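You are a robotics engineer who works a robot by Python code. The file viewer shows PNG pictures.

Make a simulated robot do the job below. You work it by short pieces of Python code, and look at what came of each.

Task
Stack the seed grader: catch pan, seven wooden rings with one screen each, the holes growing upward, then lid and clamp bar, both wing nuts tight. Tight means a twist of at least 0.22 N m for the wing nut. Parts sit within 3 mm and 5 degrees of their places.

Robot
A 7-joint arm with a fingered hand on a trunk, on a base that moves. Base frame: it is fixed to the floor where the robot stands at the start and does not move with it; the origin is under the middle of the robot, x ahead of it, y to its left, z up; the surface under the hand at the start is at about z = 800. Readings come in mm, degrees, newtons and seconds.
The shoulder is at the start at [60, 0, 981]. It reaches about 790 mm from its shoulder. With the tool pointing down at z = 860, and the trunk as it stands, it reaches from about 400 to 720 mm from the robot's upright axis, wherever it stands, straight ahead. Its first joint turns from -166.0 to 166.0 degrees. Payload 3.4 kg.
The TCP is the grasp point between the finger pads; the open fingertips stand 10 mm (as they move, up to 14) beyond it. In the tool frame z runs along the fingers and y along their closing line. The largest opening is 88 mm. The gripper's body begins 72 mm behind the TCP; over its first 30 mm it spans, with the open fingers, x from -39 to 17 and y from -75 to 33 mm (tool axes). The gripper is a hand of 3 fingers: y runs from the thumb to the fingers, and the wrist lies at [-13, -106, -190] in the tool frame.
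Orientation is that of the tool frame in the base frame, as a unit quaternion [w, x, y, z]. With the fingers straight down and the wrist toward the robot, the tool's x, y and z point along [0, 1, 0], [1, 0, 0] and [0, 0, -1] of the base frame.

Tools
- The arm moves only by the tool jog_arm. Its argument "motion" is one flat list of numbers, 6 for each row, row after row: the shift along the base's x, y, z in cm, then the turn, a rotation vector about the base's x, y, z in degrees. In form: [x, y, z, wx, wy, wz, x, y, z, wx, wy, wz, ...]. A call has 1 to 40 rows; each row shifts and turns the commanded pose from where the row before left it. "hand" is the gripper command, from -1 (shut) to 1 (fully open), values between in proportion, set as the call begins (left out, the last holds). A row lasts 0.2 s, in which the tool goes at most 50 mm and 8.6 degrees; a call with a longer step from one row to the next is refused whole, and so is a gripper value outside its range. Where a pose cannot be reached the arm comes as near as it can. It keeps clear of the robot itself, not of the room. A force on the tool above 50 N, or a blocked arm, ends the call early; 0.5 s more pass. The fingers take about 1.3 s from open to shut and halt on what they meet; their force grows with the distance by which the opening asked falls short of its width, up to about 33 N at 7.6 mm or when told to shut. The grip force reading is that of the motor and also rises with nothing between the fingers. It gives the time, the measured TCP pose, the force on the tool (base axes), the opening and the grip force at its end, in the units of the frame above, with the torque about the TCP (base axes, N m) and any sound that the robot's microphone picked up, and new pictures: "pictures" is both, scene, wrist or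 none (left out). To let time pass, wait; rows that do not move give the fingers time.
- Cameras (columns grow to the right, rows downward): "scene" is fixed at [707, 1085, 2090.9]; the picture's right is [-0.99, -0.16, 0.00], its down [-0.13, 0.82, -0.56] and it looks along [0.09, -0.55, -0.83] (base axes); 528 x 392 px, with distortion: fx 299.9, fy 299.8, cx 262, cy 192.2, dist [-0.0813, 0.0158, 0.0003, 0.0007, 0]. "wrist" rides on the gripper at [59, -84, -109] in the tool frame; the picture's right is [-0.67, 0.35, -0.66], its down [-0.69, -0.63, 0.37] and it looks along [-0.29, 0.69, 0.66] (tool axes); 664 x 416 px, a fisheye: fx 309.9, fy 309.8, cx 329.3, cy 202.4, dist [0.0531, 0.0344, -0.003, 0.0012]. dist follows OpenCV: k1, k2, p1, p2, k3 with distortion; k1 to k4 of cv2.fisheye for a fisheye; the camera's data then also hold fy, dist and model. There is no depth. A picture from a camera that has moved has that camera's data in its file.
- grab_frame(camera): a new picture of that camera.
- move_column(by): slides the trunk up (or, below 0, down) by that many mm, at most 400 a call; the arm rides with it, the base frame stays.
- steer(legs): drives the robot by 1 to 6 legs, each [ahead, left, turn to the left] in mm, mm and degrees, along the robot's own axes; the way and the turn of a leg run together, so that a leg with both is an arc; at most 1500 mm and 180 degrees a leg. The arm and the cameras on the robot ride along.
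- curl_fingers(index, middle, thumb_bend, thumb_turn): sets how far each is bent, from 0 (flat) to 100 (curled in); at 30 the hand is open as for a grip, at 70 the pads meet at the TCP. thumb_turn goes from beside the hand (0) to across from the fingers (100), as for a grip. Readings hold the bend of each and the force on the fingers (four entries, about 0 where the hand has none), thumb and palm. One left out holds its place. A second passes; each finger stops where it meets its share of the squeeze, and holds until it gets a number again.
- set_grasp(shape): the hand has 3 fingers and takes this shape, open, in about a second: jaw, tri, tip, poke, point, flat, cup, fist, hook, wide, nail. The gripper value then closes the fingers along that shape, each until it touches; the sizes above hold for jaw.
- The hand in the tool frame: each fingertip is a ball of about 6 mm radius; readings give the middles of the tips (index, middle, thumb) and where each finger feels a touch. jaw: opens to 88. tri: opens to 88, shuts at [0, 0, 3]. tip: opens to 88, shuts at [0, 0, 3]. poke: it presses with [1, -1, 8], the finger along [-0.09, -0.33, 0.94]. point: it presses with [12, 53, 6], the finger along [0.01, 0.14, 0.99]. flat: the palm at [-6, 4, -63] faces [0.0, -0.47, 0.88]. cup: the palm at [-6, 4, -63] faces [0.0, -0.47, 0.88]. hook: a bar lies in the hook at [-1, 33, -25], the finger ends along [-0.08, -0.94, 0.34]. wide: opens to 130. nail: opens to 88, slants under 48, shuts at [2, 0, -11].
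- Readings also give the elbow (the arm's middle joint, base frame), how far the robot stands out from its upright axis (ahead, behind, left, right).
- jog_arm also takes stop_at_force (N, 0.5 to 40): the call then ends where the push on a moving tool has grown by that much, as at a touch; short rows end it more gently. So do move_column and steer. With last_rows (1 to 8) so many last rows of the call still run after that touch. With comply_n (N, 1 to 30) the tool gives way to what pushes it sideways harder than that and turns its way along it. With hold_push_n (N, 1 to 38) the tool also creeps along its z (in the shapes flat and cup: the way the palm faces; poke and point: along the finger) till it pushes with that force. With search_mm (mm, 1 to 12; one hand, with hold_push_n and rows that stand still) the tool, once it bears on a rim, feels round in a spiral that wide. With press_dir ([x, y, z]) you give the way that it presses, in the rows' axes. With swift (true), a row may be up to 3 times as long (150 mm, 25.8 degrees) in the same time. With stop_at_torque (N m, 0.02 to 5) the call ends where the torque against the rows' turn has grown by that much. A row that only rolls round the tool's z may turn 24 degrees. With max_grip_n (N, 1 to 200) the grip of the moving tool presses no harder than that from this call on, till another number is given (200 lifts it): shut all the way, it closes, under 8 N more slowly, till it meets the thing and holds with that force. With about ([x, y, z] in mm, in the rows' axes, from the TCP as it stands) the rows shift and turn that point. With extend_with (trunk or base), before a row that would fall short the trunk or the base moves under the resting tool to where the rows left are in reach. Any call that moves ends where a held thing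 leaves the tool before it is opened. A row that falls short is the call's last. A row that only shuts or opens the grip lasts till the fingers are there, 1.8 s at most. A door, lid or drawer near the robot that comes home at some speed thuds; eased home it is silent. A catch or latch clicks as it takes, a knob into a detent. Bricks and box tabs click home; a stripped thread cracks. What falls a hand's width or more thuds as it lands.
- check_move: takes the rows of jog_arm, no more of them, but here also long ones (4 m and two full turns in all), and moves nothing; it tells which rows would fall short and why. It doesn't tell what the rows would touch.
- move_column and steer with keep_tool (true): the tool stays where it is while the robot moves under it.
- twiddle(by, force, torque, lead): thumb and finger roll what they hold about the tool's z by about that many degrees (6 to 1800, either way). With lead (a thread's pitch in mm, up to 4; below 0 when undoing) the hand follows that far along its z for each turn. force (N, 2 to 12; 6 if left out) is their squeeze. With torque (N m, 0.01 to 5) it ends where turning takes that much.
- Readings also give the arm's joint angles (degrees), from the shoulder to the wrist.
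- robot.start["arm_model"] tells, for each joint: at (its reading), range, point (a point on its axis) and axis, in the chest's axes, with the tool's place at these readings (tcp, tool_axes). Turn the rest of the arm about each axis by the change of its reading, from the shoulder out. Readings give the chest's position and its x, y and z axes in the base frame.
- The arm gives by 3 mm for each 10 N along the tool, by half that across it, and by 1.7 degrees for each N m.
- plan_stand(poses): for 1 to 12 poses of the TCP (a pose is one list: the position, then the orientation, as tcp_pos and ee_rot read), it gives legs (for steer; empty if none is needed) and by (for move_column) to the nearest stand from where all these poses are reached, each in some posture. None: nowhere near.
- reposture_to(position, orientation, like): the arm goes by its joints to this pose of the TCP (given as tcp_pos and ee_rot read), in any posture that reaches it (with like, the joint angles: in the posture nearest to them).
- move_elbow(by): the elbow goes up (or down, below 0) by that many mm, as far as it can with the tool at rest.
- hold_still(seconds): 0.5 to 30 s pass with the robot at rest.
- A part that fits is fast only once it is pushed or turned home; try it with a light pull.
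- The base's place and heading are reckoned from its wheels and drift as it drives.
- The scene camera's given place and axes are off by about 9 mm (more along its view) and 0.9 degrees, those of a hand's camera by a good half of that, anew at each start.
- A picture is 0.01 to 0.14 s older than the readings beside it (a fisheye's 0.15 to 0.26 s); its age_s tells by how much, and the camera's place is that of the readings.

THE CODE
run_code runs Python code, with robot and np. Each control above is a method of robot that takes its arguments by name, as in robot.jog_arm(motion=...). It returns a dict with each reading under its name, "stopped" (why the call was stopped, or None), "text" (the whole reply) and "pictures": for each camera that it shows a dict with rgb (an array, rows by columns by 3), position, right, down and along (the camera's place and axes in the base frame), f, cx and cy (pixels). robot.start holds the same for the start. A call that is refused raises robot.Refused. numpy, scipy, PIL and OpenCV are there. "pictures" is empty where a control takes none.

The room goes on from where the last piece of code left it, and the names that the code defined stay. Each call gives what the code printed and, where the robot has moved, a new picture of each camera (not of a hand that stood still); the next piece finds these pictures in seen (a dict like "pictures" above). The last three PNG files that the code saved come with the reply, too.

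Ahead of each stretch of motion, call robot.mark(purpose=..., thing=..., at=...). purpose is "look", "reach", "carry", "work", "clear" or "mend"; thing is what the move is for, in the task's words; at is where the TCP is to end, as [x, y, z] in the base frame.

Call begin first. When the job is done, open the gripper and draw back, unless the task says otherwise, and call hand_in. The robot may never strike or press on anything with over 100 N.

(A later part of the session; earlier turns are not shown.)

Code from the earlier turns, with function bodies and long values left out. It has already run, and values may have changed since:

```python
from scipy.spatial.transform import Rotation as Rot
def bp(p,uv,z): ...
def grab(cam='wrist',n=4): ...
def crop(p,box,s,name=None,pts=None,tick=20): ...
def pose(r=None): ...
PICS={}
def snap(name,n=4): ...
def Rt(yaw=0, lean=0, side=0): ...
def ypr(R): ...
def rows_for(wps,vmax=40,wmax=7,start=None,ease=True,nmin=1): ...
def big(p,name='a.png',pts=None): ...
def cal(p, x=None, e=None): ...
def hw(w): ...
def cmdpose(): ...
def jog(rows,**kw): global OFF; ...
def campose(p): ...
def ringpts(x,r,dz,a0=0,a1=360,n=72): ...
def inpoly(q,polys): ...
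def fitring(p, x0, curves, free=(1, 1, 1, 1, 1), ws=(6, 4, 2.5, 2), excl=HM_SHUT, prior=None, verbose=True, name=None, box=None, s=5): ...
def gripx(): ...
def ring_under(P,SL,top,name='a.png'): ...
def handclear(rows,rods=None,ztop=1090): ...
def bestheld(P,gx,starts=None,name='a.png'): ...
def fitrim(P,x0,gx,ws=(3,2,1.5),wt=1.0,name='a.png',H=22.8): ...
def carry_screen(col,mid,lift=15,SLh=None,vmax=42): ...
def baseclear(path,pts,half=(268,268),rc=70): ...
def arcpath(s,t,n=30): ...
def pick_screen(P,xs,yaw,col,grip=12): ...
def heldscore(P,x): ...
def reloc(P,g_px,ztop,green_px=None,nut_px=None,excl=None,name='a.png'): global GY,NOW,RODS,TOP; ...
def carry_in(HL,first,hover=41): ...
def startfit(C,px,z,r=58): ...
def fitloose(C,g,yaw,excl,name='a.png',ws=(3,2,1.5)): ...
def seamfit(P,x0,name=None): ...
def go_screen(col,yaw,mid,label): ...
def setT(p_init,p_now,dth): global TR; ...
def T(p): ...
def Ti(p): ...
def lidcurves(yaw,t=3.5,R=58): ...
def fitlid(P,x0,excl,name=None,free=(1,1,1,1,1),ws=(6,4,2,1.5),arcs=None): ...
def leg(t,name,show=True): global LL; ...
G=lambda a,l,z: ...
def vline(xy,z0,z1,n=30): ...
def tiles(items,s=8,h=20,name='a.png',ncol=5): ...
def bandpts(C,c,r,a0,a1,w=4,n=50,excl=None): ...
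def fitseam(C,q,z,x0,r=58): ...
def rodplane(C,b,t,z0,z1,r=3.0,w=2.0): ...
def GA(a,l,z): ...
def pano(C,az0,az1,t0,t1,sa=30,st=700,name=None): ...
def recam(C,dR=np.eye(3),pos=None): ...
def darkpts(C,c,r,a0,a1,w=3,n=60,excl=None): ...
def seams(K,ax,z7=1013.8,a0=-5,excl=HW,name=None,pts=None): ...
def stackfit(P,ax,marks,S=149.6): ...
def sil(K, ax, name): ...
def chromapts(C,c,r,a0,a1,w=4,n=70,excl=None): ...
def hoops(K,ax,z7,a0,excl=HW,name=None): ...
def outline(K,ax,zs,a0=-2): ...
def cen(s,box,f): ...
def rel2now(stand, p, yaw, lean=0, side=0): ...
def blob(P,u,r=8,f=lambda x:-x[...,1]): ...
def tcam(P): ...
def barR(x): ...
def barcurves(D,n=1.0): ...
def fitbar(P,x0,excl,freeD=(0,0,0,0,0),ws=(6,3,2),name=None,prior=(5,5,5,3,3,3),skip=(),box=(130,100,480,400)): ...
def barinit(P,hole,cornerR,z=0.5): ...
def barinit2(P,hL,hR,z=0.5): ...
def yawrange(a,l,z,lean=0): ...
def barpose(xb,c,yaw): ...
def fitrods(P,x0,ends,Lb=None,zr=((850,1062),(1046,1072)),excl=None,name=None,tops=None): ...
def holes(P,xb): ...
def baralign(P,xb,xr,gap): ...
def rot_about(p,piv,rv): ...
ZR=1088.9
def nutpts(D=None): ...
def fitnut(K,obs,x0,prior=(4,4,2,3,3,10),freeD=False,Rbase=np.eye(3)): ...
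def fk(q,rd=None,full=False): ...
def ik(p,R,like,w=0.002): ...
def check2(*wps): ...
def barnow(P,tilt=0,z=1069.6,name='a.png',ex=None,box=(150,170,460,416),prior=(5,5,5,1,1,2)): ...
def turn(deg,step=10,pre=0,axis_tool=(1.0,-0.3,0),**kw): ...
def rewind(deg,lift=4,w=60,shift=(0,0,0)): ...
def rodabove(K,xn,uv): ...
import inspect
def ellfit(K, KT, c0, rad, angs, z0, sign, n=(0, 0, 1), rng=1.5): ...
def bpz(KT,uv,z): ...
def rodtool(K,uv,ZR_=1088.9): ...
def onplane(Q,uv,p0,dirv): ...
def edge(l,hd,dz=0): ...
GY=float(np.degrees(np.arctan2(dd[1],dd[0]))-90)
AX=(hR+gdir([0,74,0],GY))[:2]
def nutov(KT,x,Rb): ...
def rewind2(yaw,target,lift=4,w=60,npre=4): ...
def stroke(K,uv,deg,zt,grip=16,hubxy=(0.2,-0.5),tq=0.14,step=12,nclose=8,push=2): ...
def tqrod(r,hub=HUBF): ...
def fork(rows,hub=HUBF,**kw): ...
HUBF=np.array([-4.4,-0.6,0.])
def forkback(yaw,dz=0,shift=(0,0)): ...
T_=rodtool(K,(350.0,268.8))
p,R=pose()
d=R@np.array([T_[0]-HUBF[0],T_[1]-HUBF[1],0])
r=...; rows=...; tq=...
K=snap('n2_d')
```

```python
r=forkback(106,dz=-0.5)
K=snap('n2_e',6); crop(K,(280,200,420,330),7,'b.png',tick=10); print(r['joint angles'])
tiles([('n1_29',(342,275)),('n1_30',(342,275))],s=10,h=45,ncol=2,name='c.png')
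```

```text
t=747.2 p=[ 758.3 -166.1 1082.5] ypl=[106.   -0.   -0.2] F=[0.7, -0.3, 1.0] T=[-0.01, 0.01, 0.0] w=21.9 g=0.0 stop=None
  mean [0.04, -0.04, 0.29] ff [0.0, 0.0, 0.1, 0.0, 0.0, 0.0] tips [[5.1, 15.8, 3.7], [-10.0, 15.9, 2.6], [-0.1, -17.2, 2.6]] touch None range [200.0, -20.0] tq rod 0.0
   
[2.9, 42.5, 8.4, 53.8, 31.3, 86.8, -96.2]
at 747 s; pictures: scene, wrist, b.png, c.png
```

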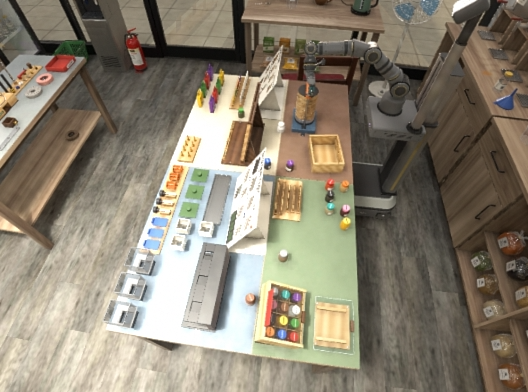

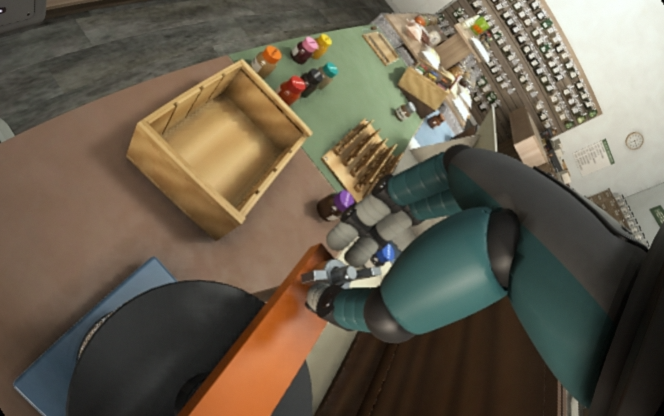

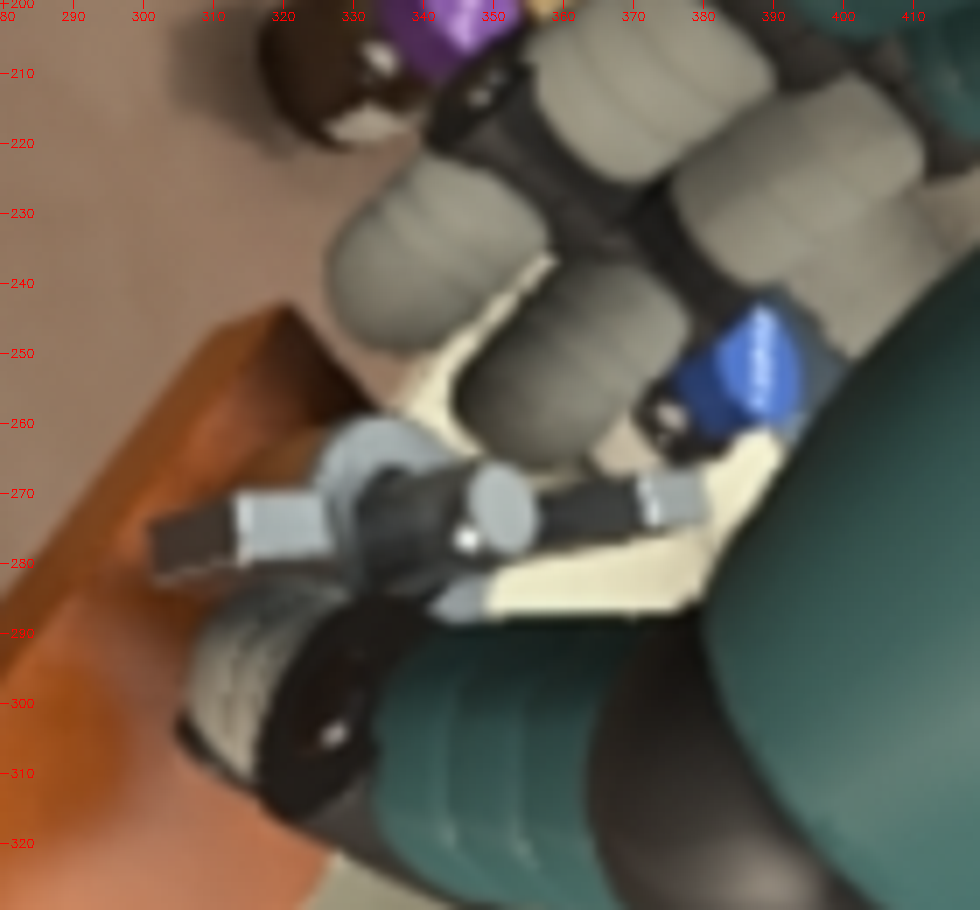

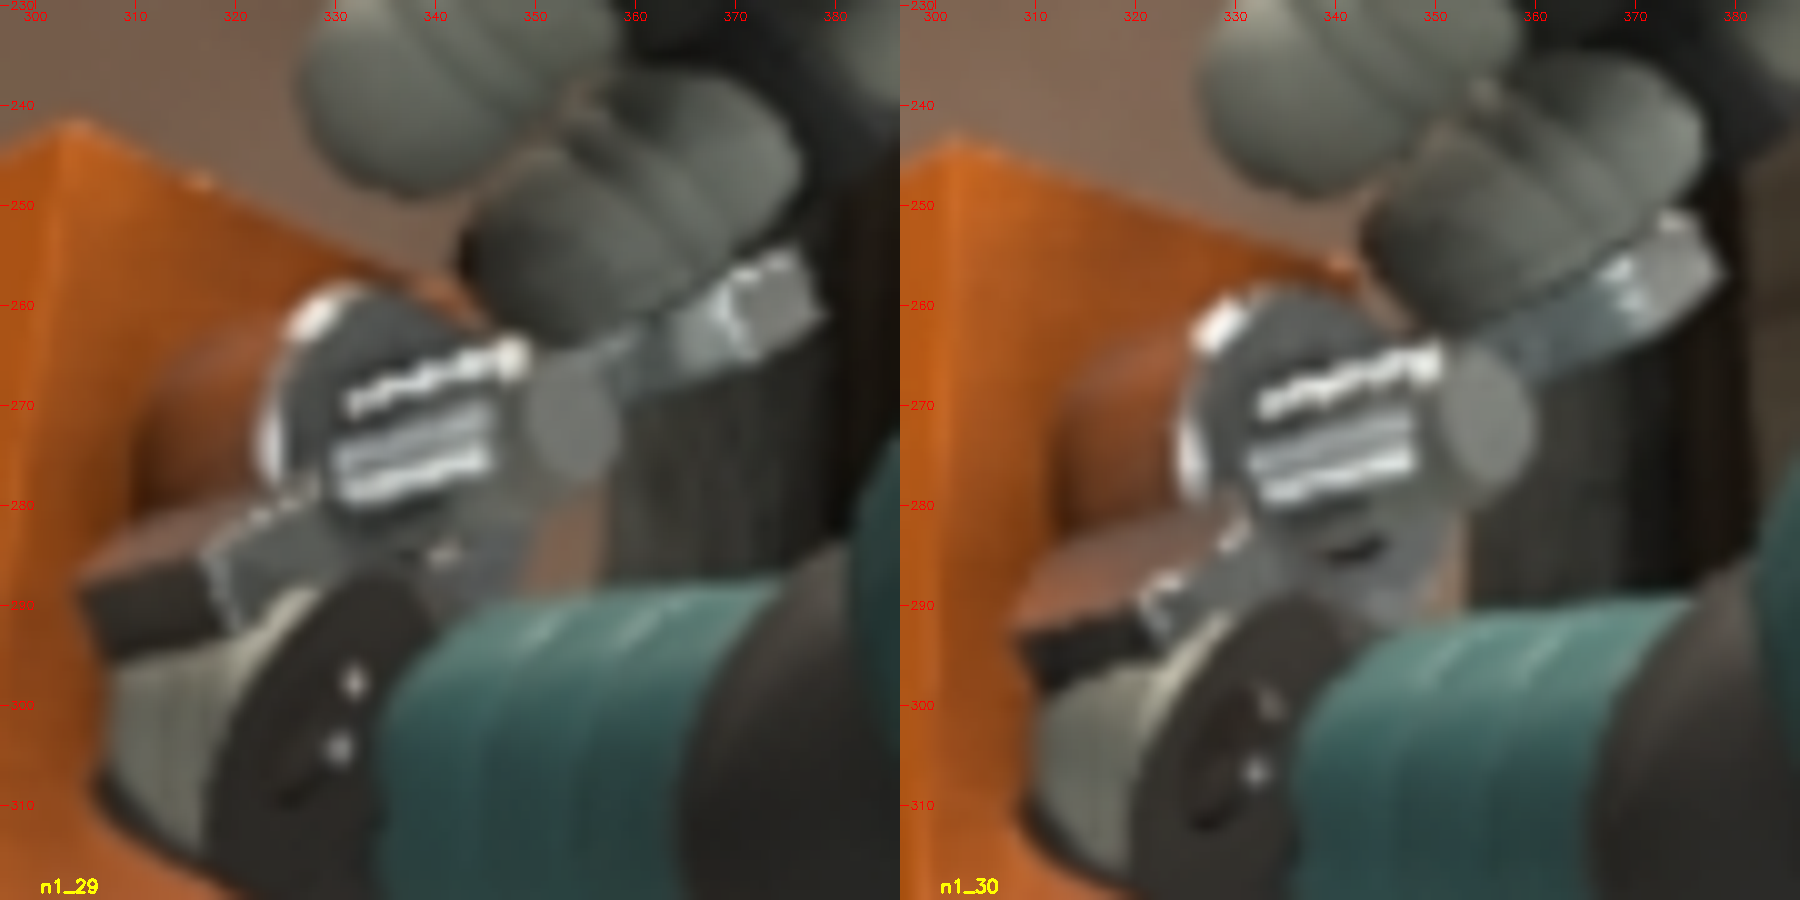

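```python
def winghead(k,a,b,zw):
    Q=cal(PICS[k]); A=bp(Q,a,zw); B=bp(Q,b,zw); return round(float(np.degrees(np.arctan2(*(A-B)[[1,0]]))),1),round(float(np.linalg.norm(A-B)),1)
print(winghead('n1_29',(318.7,288.5),(377.3,257.7),1086.5),winghead('n1_30',(322.3,292.0),(376.7,253.7),1086.5))
T_=rodtool(K,(351.2,272.2)); p,R=pose()
d=R@np.array([T_[0]-HUBF[0],T_[1]-HUBF[1],0]); d[2]=1082.6-p[2]; d[:2]*=0.5; print(d)
tq=0
for i in range(3):
    rows=[[0,0,0,0,0,-4.95]]*13
    if i==0: rows=[[*(d/10),0,0,-4.95]]+rows[1:]
    r=fork(rows,hub=HUBF,stop_at_torque=max(0.12,0.29-tq)); tq=max(0,tqrod(r))
    if r['stopped']: break
K=snap('n2_f'); crop(K,(290,200,430,330),7,'b.png',tick=10)
```

```text
(46.8, 44.4) (45.8, 44.2)
rod top tool [-4.6 -1.2 -6.4] base [ 763.  -166.  1088.9]
[ 0.2 -0.3  0.1]
t=751.2 p=[ 760.2 -162.4 1082. ] ypl=[41.8  0.4 -0.6] F=[1.3, 1.4, -0.9] T=[-0.02, -0.01, 0.18] w=21.5 g=0.2 stop=None
  mean None ff [0.0, 6.2, 0.1, 0.0, 4.6, 0.1] tips [[5.1, 15.8, 3.7], [-9.2, 15.4, 2.7], [0.8, -17.2, 2.0]] touch [None, [-12.1, 14.9, 2.6], [3.9, -14.4, 2.2]] range [130.0, -80.0] tq rod 0.171
   
t=752.4 p=[ 759.5 -160.7 1082.1] ypl=[32.1  0.1 -0.5] F=[-0.7, 3.7, 1.3] T=[-0.01, 0.02, 0.34] w=19.2 g=0.0 stop=stopped in row 4: the torque grew by the amount asked; the commanded pose is now the measured one
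  mean None ff [0.1, 12.5, 0.1, 0.0, 9.1, 0.0] tips [[5.1, 15.8, 3.7], [-9.6, 16.4, 1.9], [-2.9, -18.7, 3.3]] touch [None, [-12.4, 16.3, 2.4], [-0.1, -15.7, 3.2]] range [120.0, -90.0] tq rod 0.335
   stopped in row 4: the torque grew by the amount asked; the commanded pose is now the measured one
at 752 s; pictures: scene, wrist, b.png
```

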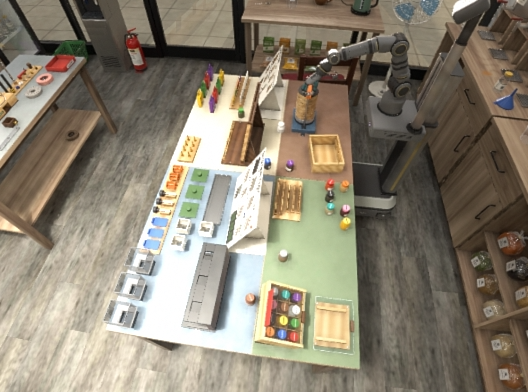

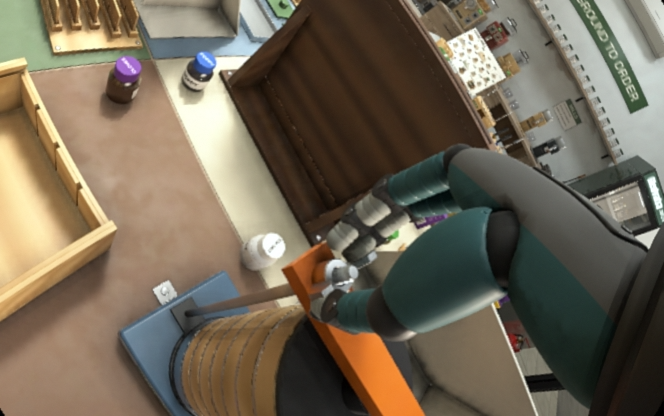

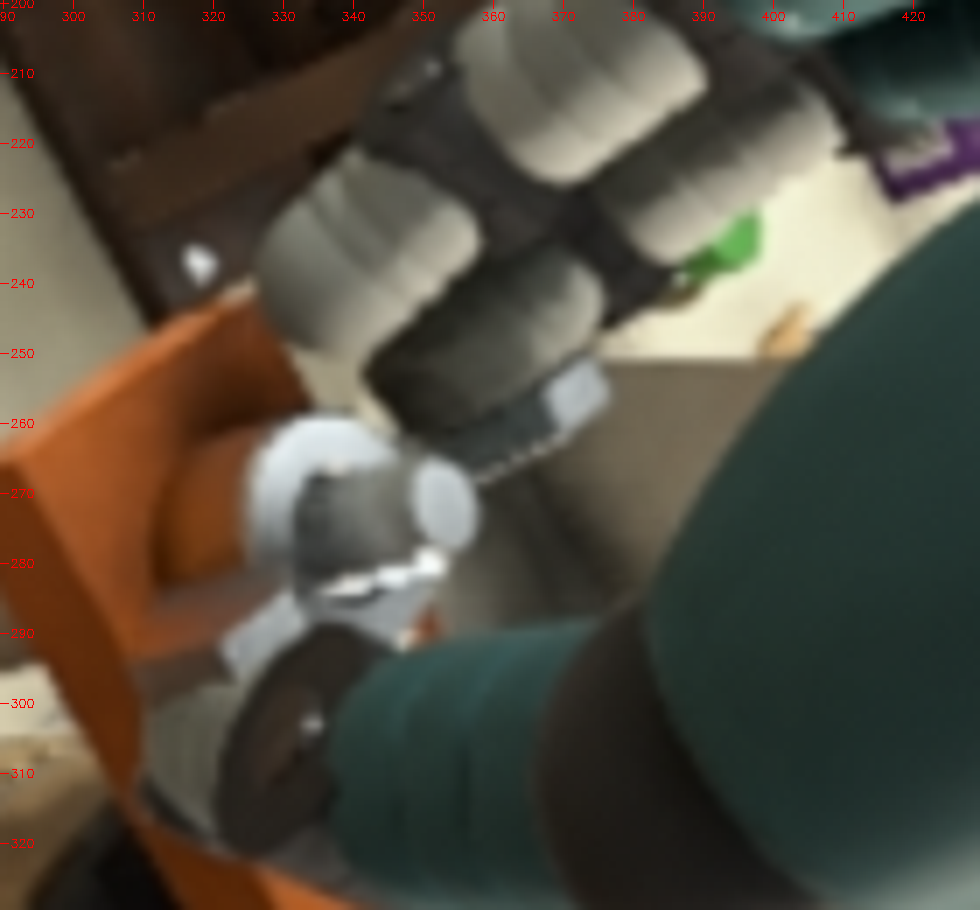

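```python
r=fork([[0,0,0,0,0,-1.5]]*10+[[0]*6]*2,hub=HUBF,stop_at_torque=0.15)
K=snap('n2_g'); crop(K,(290,200,430,330),7,'b.png',tick=10)
```

```text
t=753.5 p=[ 760.5 -159.5 1081.9] ypl=[32.   0.2 -0.7] F=[2.0, 2.4, 0.0] T=[0.03, 0.02, 0.57] w=20.7 g=0.1 stop=stopped in row 3: the torque grew by the amount asked; the commanded pose is now the measured one
  mean None ff [0.0, 17.1, 0.0, 0.1, 15.8, 0.0] tips [[5.1, 15.8, 3.7], [-8.7, 17.5, 4.2], [-2.9, -18.1, 2.2]] touch [None, [-12.0, 15.1, 4.1], [-1.2, -17.4, 1.6]] range [120.0, -90.0] tq rod 0.556
   stopped in row 3: the torque grew by the amount asked; the commanded pose is now the measured one
at 754 s; pictures: scene, wrist, b.png
```

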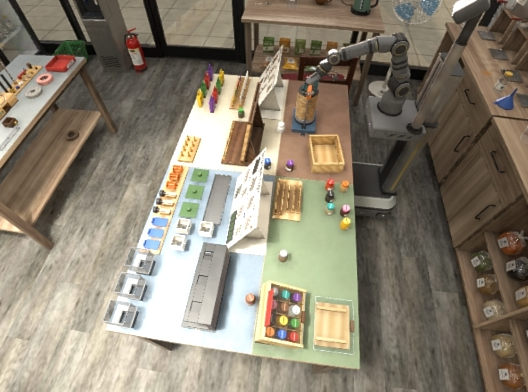

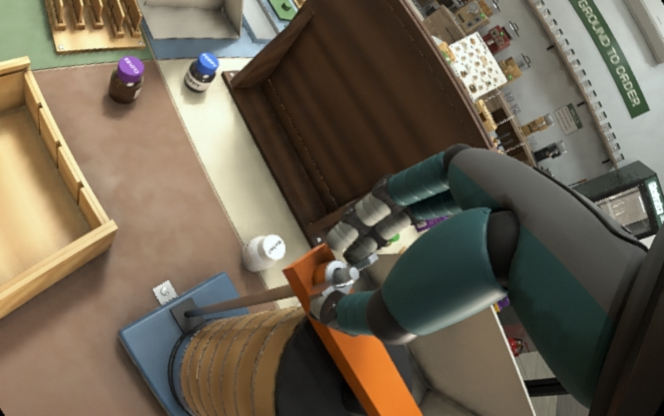

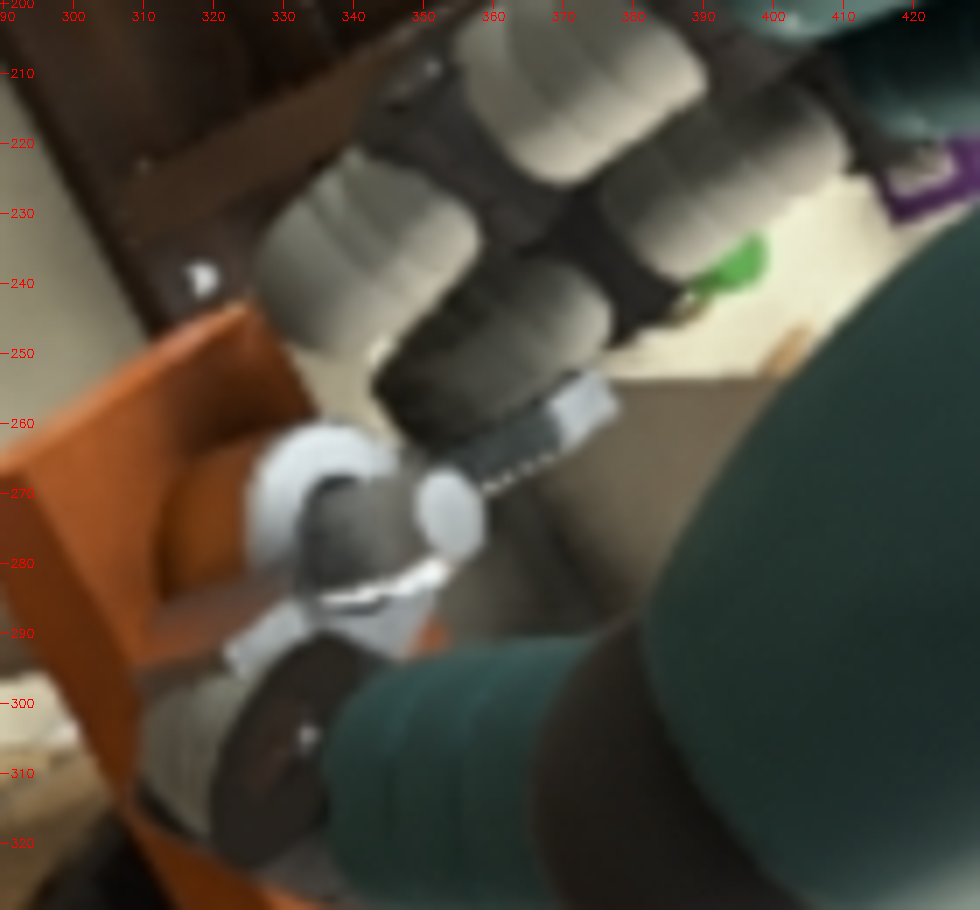

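```python
RR=np.array([783.8,-313.0,ZR])
p,R=cmdpose(); y0=ypr(R)[0]
hub0=p+R@HUBF; dxy=(RR-hub0)[:2]/10; tot=(93-y0)
rows=[[0,0,0,0,0,7],[0,0,1.1,0,0,8],[0,0,1.1,0,0,8]]
for f in (0.14,0.25,0.25,0.24,0.12): rows.append([dxy[0]*f,dxy[1]*f,0,0,0,(tot-23)/5])
rows+=[[0]*6]*2
robot.mark(purpose="reach",thing="wing nut",at=[779.4,-313.0,1083.0])
r=fork(rows,hub=HUBF)
K=snap('n1_31',8); big(K,'a.png'); crop(K,(270,220,410,350),7,'b.png',tick=10); print(r['joint angles'])
```

```text
t=756.2 p=[ 778.1 -313.4 1105. ] ypl=[92.6 -0.  -0.7] F=[0.5, -0.2, -0.3] T=[-0.02, 0.03, -0.04] w=20.8 g=0.1 stop=None
  mean [-0.01, -0.28, 0.64] ff [0.0, 0.0, 0.1, 0.1, 0.0, 0.0] tips [[5.1, 15.8, 3.7], [-9.0, 15.5, 3.1], [0.1, -16.6, 2.5]] touch None range [200.0, -20.0] tq rod -0.039
   
[16.6, 39.4, 1.7, 54.3, 35.5, 91.9, -99.7]
at 756 s; pictures: scene, wrist, a.png, b.png
```

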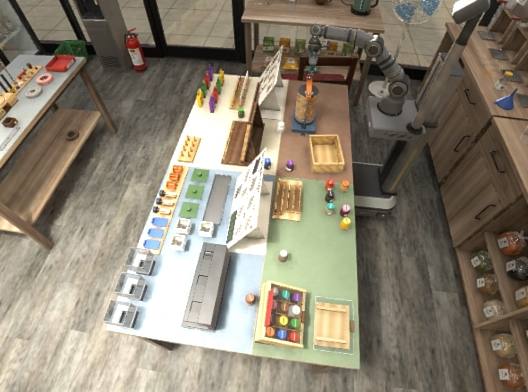

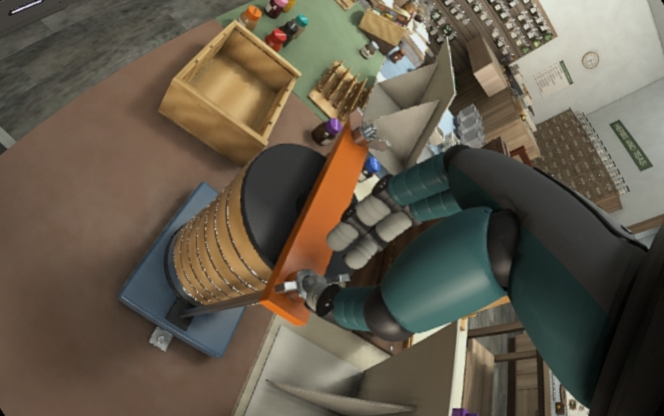

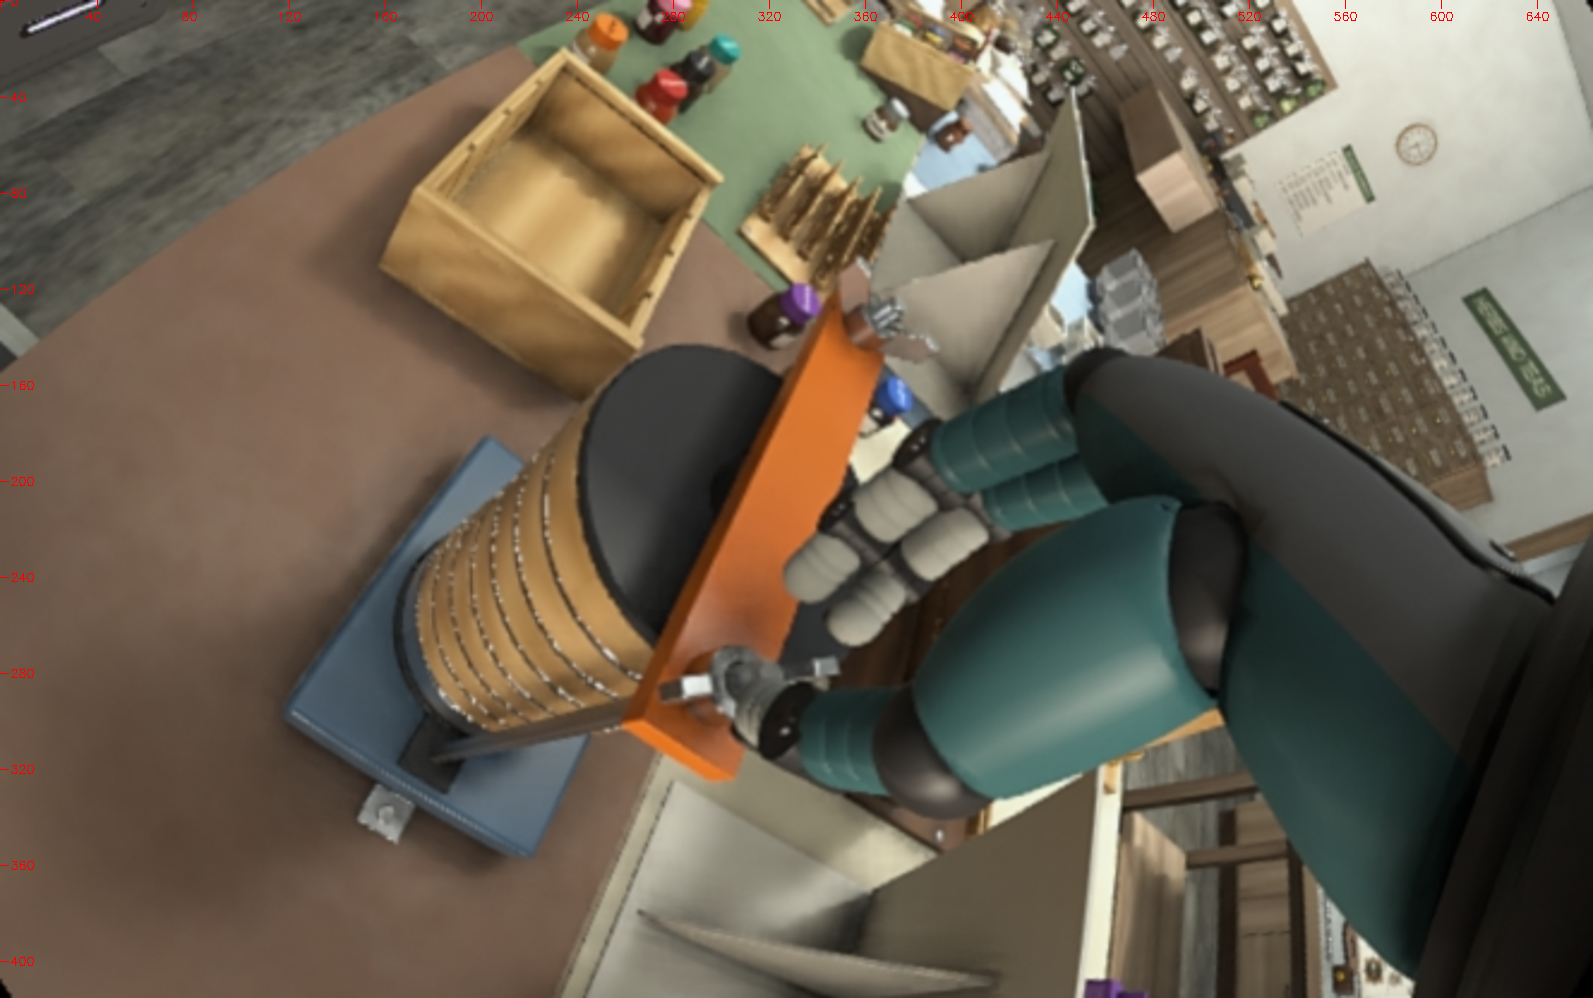

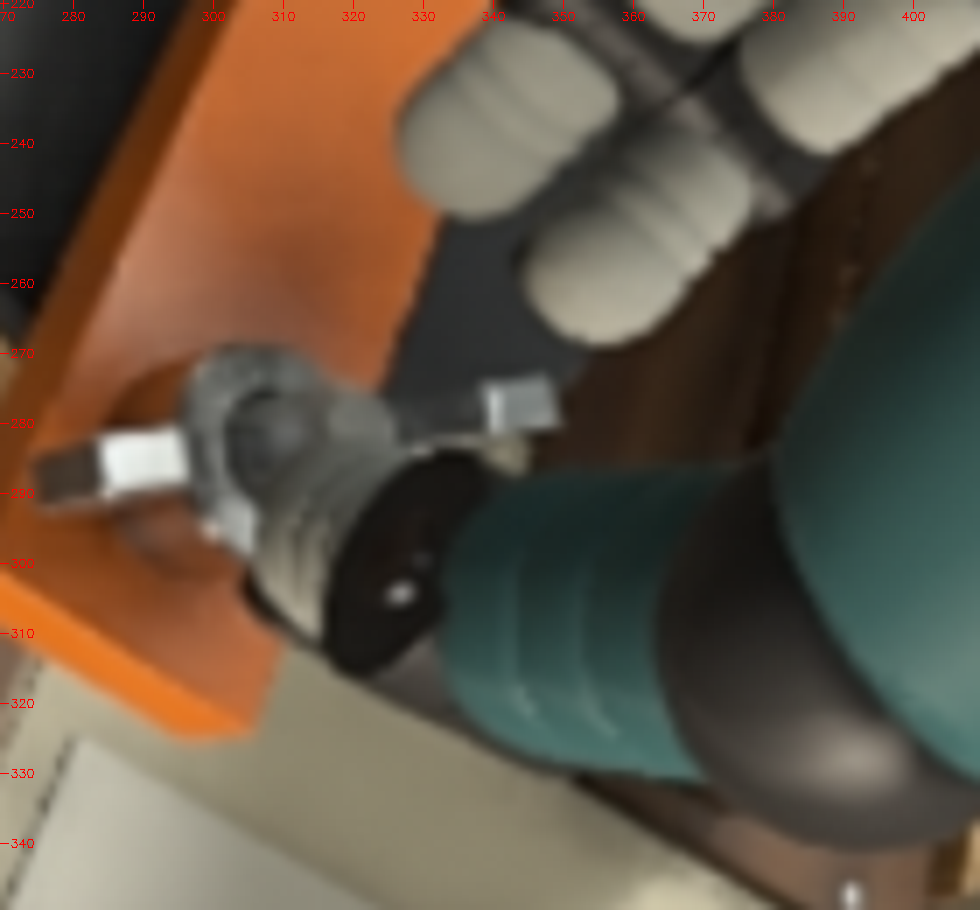

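```python
T_=rodtool(K,(321.0,280.8)); p,R=pose()
d=R@np.array([T_[0]-HUBF[0],T_[1]-HUBF[1],0]); d[2]=1082.3-p[2]; print(d)
robot.mark(purpose="work",thing="wing nut",at=[float(v) for v in p+d])
rows=[[d[0]/10,d[1]/10,d[2]/10*.3,0,0,1],[0,0,d[2]/10*.25,0,0,0],[0,0,d[2]/10*.25,0,0,0],[0,0,d[2]/10*.2,0,0,0]]
r=fork(rows,hub=HUBF,stop_at_force=4)
if not r['stopped']:
    r=fork([[0,0,0,0,0,-4]]*3+[[0,0,0,0,0,-1.7]]*14+[[0]*6]*2,hub=HUBF,stop_at_torque=0.43)
K=snap('n1_32'); crop(K,(290,200,430,330),7,'b.png',tick=10)
```

```text
rod top tool [-5.3 -0.5 16.1] base [ 783.6 -313.7 1089. ]
[  0.9   0.1 -22.7]
t=757.6 p=[ 779.6 -314.3 1082.4] ypl=[93.7  0.1 -0.6] F=[0.8, 0.3, 1.3] T=[-0.02, 0.0, 0.02] w=20.8 g=0.0 stop=None
  mean None ff [0.0, 0.8, 0.1, 0.0, 0.0, 0.0] tips [[5.1, 15.8, 3.7], [-9.5, 16.2, 2.8], [0.1, -16.6, 2.5]] touch [None, [-12.9, 11.8, 3.4], None] range [210.0, -20.0] tq rod 0.019
   
t=760.7 p=[ 778.  -310.  1081.7] ypl=[71.2  0.2 -0.2] F=[-3.2, -0.4, -0.4] T=[0.01, 0.03, 0.51] w=22.7 g=0.0 stop=stopped in row 11: the torque grew by the amount asked; the commanded pose is now the measured one
  mean None ff [0.0, 16.5, 0.1, 0.0, 13.9, 0.0] tips [[5.1, 15.8, 3.7], [-9.3, 17.0, 3.5], [-2.7, -19.1, 3.1]] touch [None, [-11.9, 16.6, 4.0], [-0.2, -18.8, 1.8]] range [180.0, -40.0] tq rod 0.517
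   stopped in row 11: the torque grew by the amount asked; the commanded pose is now the measured one
at 761 s; pictures: scene, wrist, b.png
```

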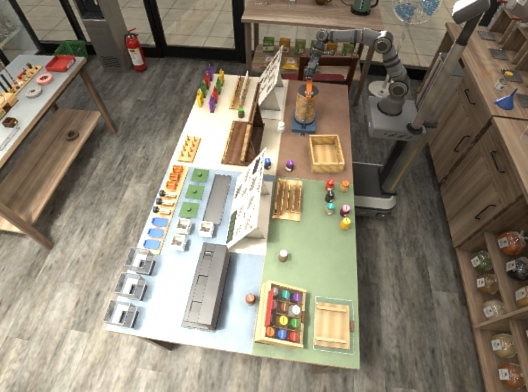

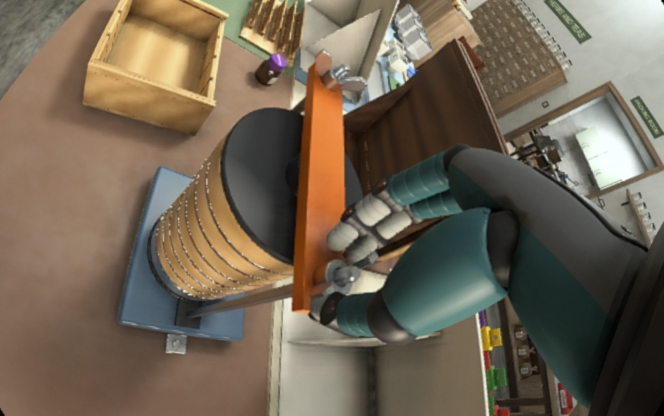

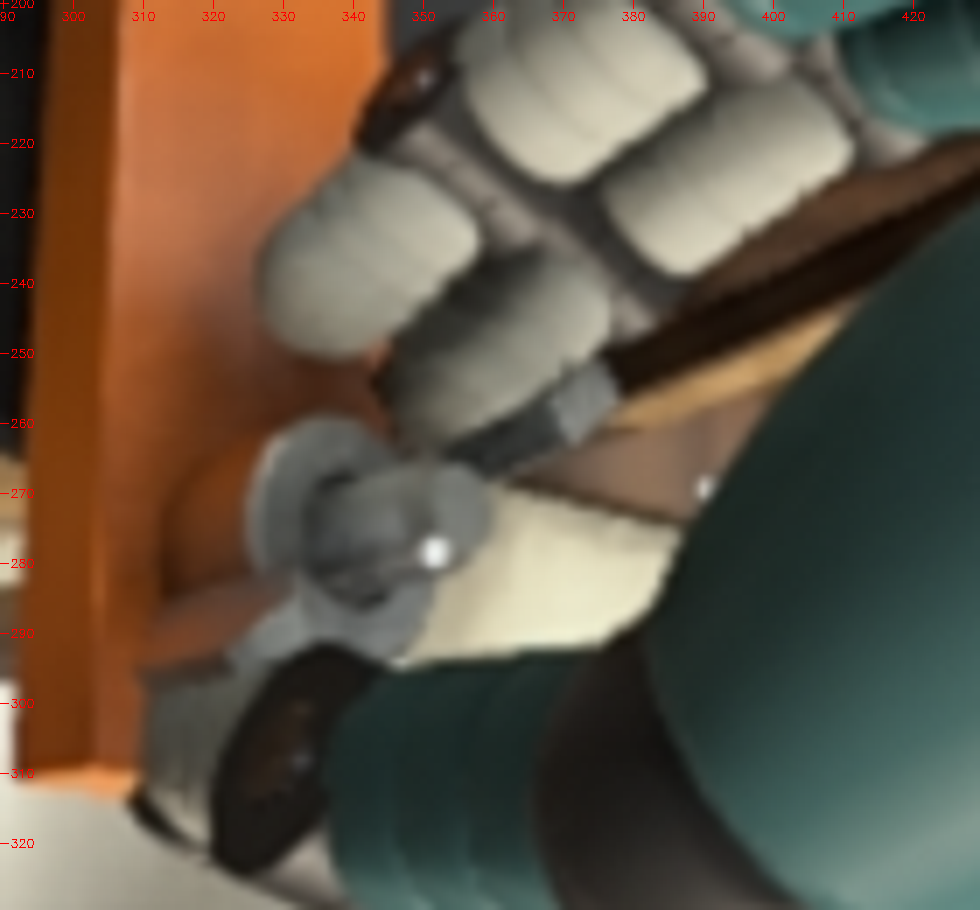

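```python
tgt=GA(-125,-125,1140)
robot.mark(purpose="clear",thing="wing nut",at=[float(v) for v in tgt])
p,R=cmdpose()
rows=np.vstack([[[0,0,0,0,0,8],[0,0,0.6,0,0,5]],rows_for([(p+[0,0,36],Rt(82)),(tgt,Rt(GY+52))],vmax=30,wmax=6,start=(p+[0,0,6],Rt(ypr(R)[0]+13))),np.zeros((2,6))])
print(robot.check_move(motion=[float(v) for v in rows.ravel()])['text'])
r=jog(rows,hand=hw(90)); print(r['joint angles'])
K=snap('fin',8); big(K,'a.png')
S=grab('scene',8); crop(S,(260,50,380,200),7,'b.png',tick=20)
```

```text
every row is in reach
fingertips at the last pose, as now bent (base frame): [[671.0, -365.0, 1137.0], [684.0, -371.0, 1137.0], [661.0, -399.0, 1138.0]]
t=763.6 p=[ 667.5 -378.7 1141.4] ypl=[58.8  0.4 -0.2] F=[-0.1, -0.1, 0.4] T=[0.03, 0.0, 0.03] w=87.6 g=0.1 stop=None
   meas-cmd [1.3 1.1 1.4] rot [ 0.2 -0.2 -0.6] ff [0.0, 0.0, 0.1, 0.0, 0.0, 0.0] touch None
[23.3, 1.1, -5.6, 101.1, 38.3, 73.4, -88.7]
at 764 s; pictures: scene, wrist, a.png, b.png
```

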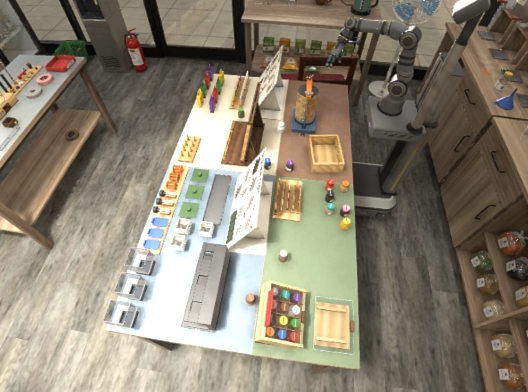

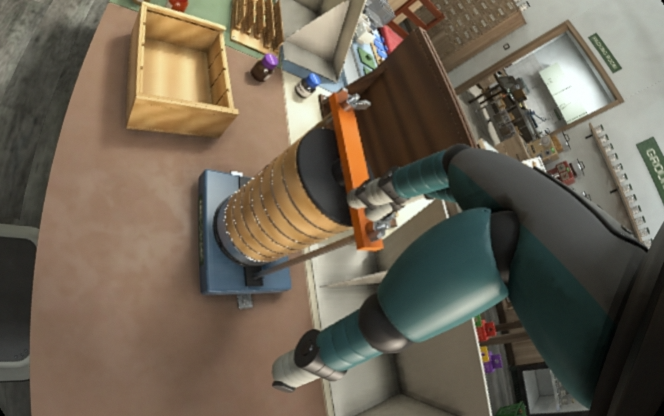

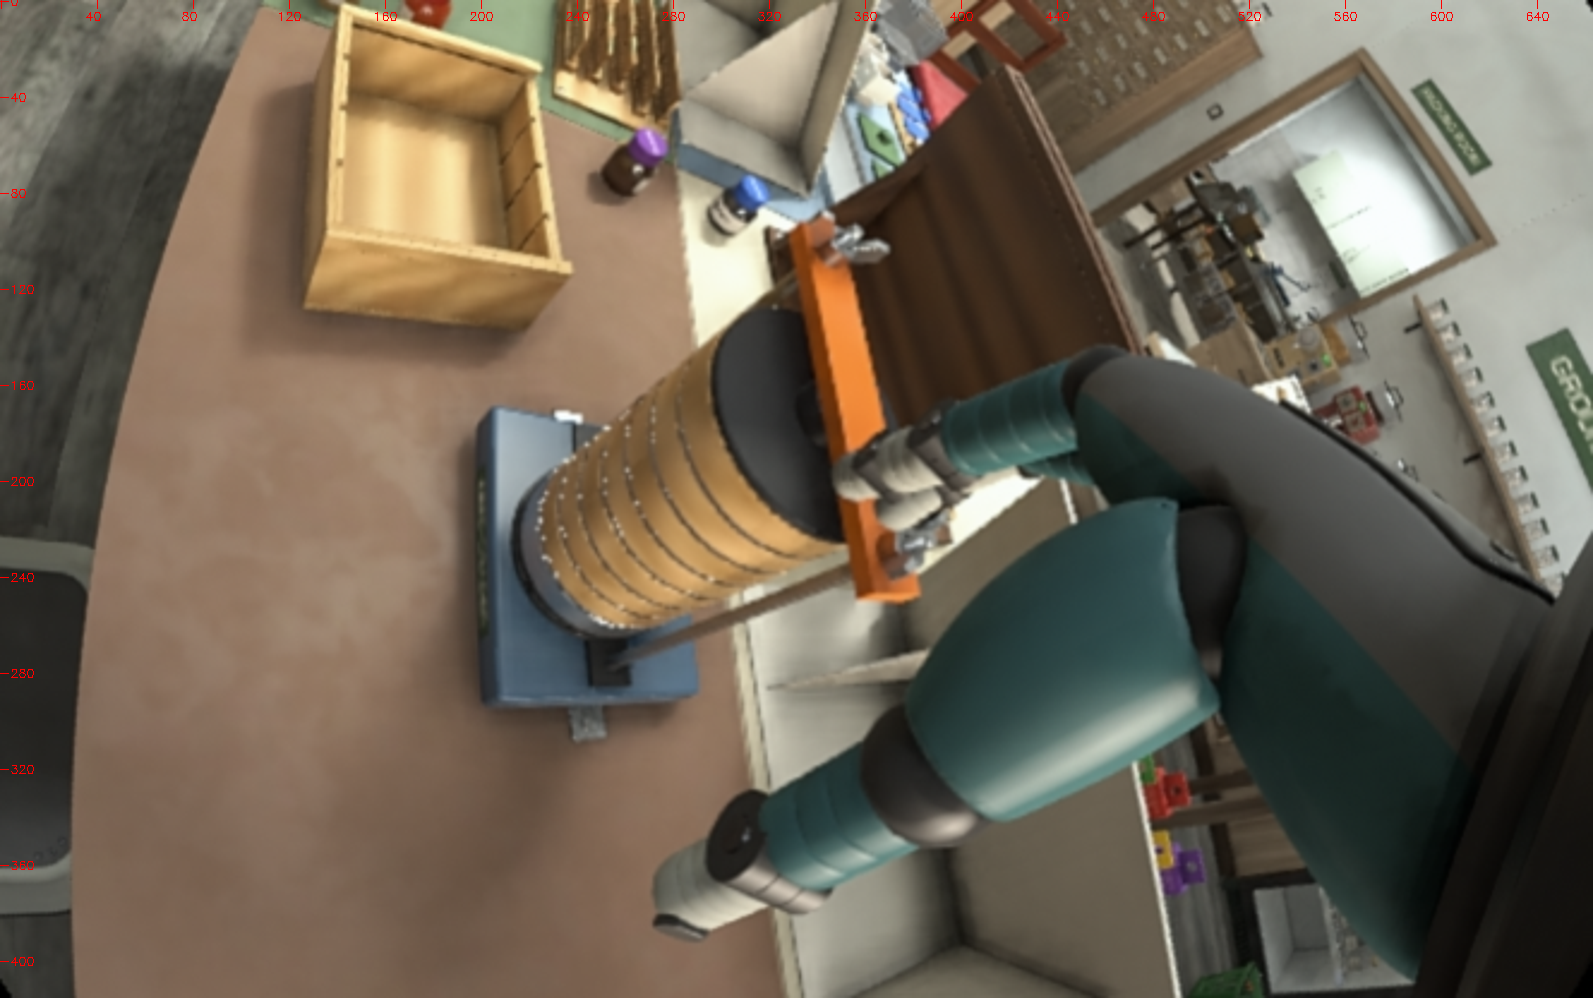

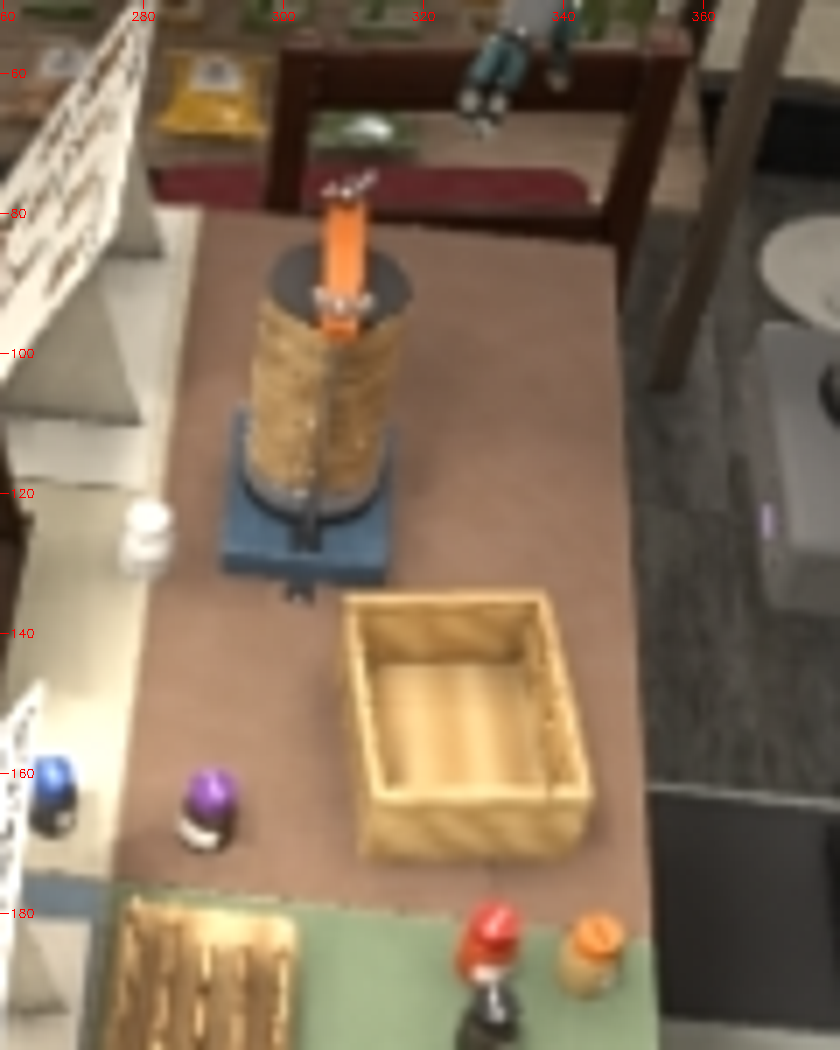

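```python
print([k for k in PICS if k.startswith(('lid','L','sq','st'))])
crop(PICS['fin'],(190,80,400,310),6,'a.png',tick=20)
```

```text
['sq0', 'sq1', 'sq2', 'sq3', 'sq4']
at 764 s; pictures: a.png
```

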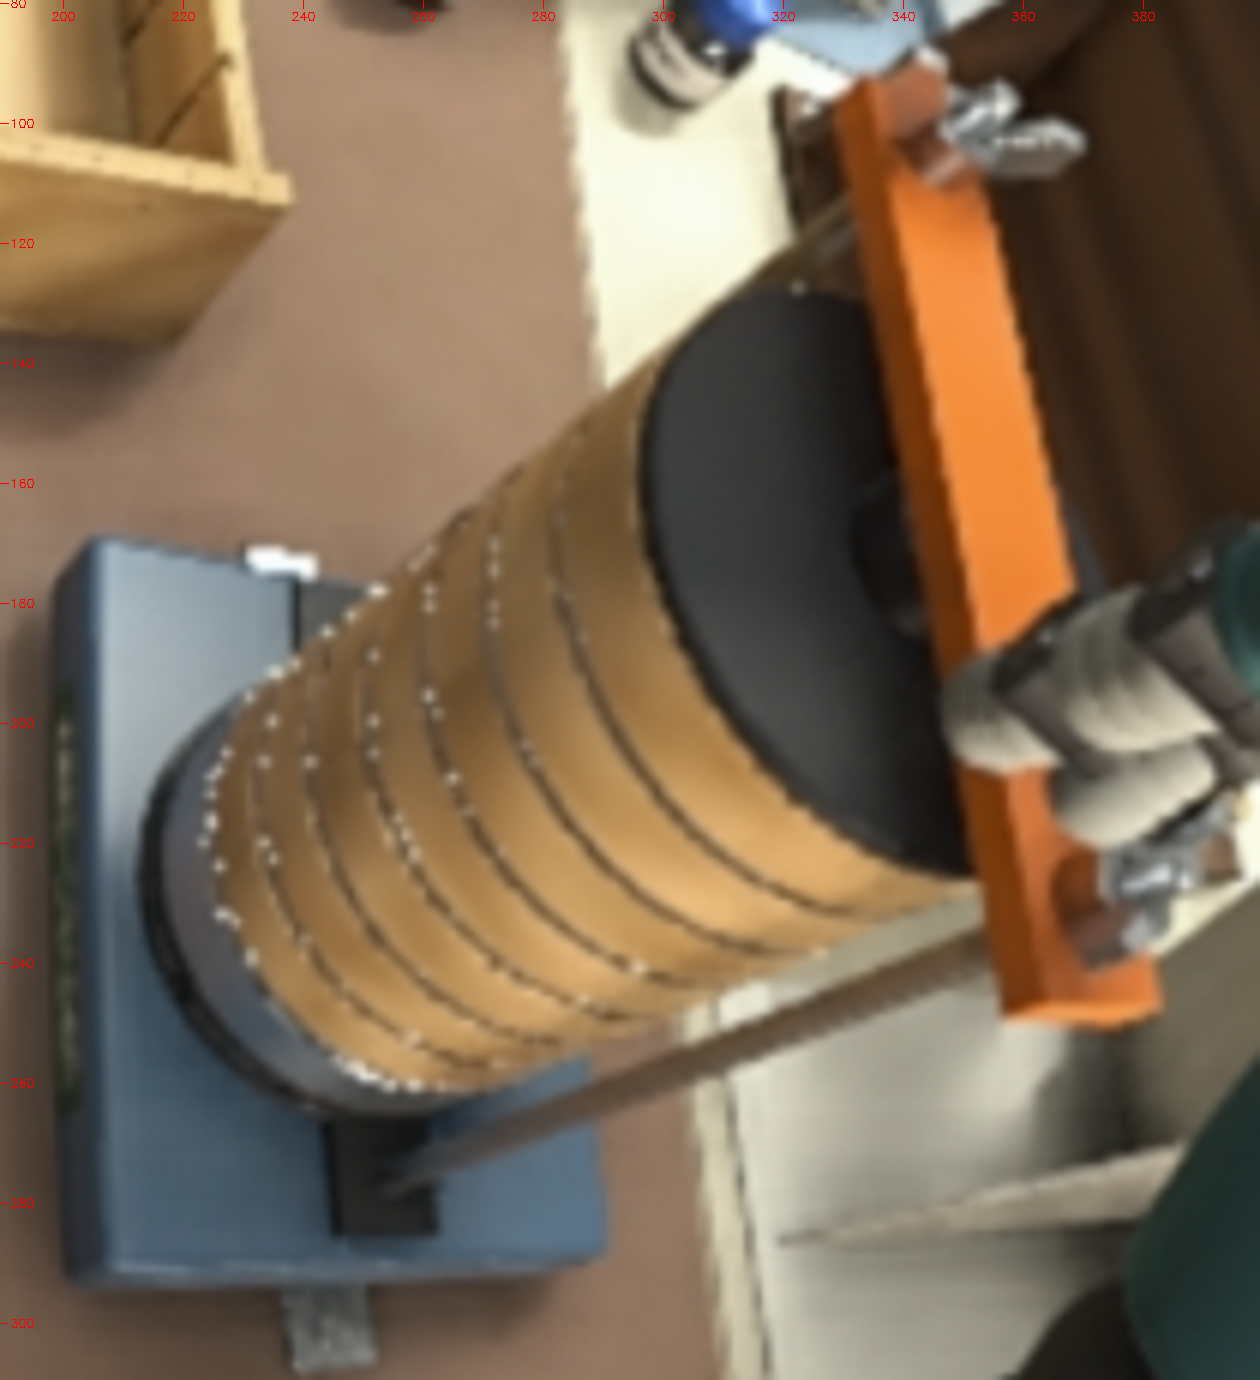

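```python
def lidbar(k,ax,gy,hand,name=None,zl=None,arcs=((95,255),)):
    P=PICS[k]; C=cal(P); p,R=campose(P)
    x0=np.r_[R.T@(np.array([*ax,1068.5])-p),Rot.from_matrix(R.T@Rt(gy,0,0)).as_rotvec(degrees=True)]
    return P,C,p,R,x0
HANDM=[np.array([[324,222],[345,200],[365,172],[470,135],[664,130],[664,416],[380,416],[318,318],[300,298],[296,262],[322,250]])]
def both(k,ax,gy,r0=58.0,z0=1044.0,name=None,box=(180,60,440,340),extra=[]):
    P=PICS[k]; C=cal(P)
    # lid top rim, robot-side arc, radius and height fitted per picture are correlated: keep r fixed
    cur_=[(r0,0,gy+100,gy+255,1)]
    x=fitring(C,[*ax,z0,0,0],cur_,free=(1,1,1,0,0),ws=(6,4,2.5,2),excl=HANDM+extra,prior=(np.array([*ax,z0,0,0]),np.array([6,6,3,1,1])),name=name,box=box,s=4)
    return x
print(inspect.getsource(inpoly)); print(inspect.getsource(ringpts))
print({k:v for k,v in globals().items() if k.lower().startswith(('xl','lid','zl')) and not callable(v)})
x=both('n1_31',AX,GY,name='a.png')
x=both('n2_d',AX,GY,name='b.png')
```

```text
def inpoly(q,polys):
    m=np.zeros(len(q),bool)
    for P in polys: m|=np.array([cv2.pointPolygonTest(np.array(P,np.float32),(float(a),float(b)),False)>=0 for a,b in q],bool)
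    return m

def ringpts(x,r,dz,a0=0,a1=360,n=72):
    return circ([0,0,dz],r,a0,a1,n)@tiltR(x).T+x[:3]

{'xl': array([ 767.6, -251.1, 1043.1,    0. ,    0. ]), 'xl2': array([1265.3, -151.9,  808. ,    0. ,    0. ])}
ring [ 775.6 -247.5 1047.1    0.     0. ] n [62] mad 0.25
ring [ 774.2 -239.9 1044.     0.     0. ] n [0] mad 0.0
at 764 s; pictures: a.png, b.png
```

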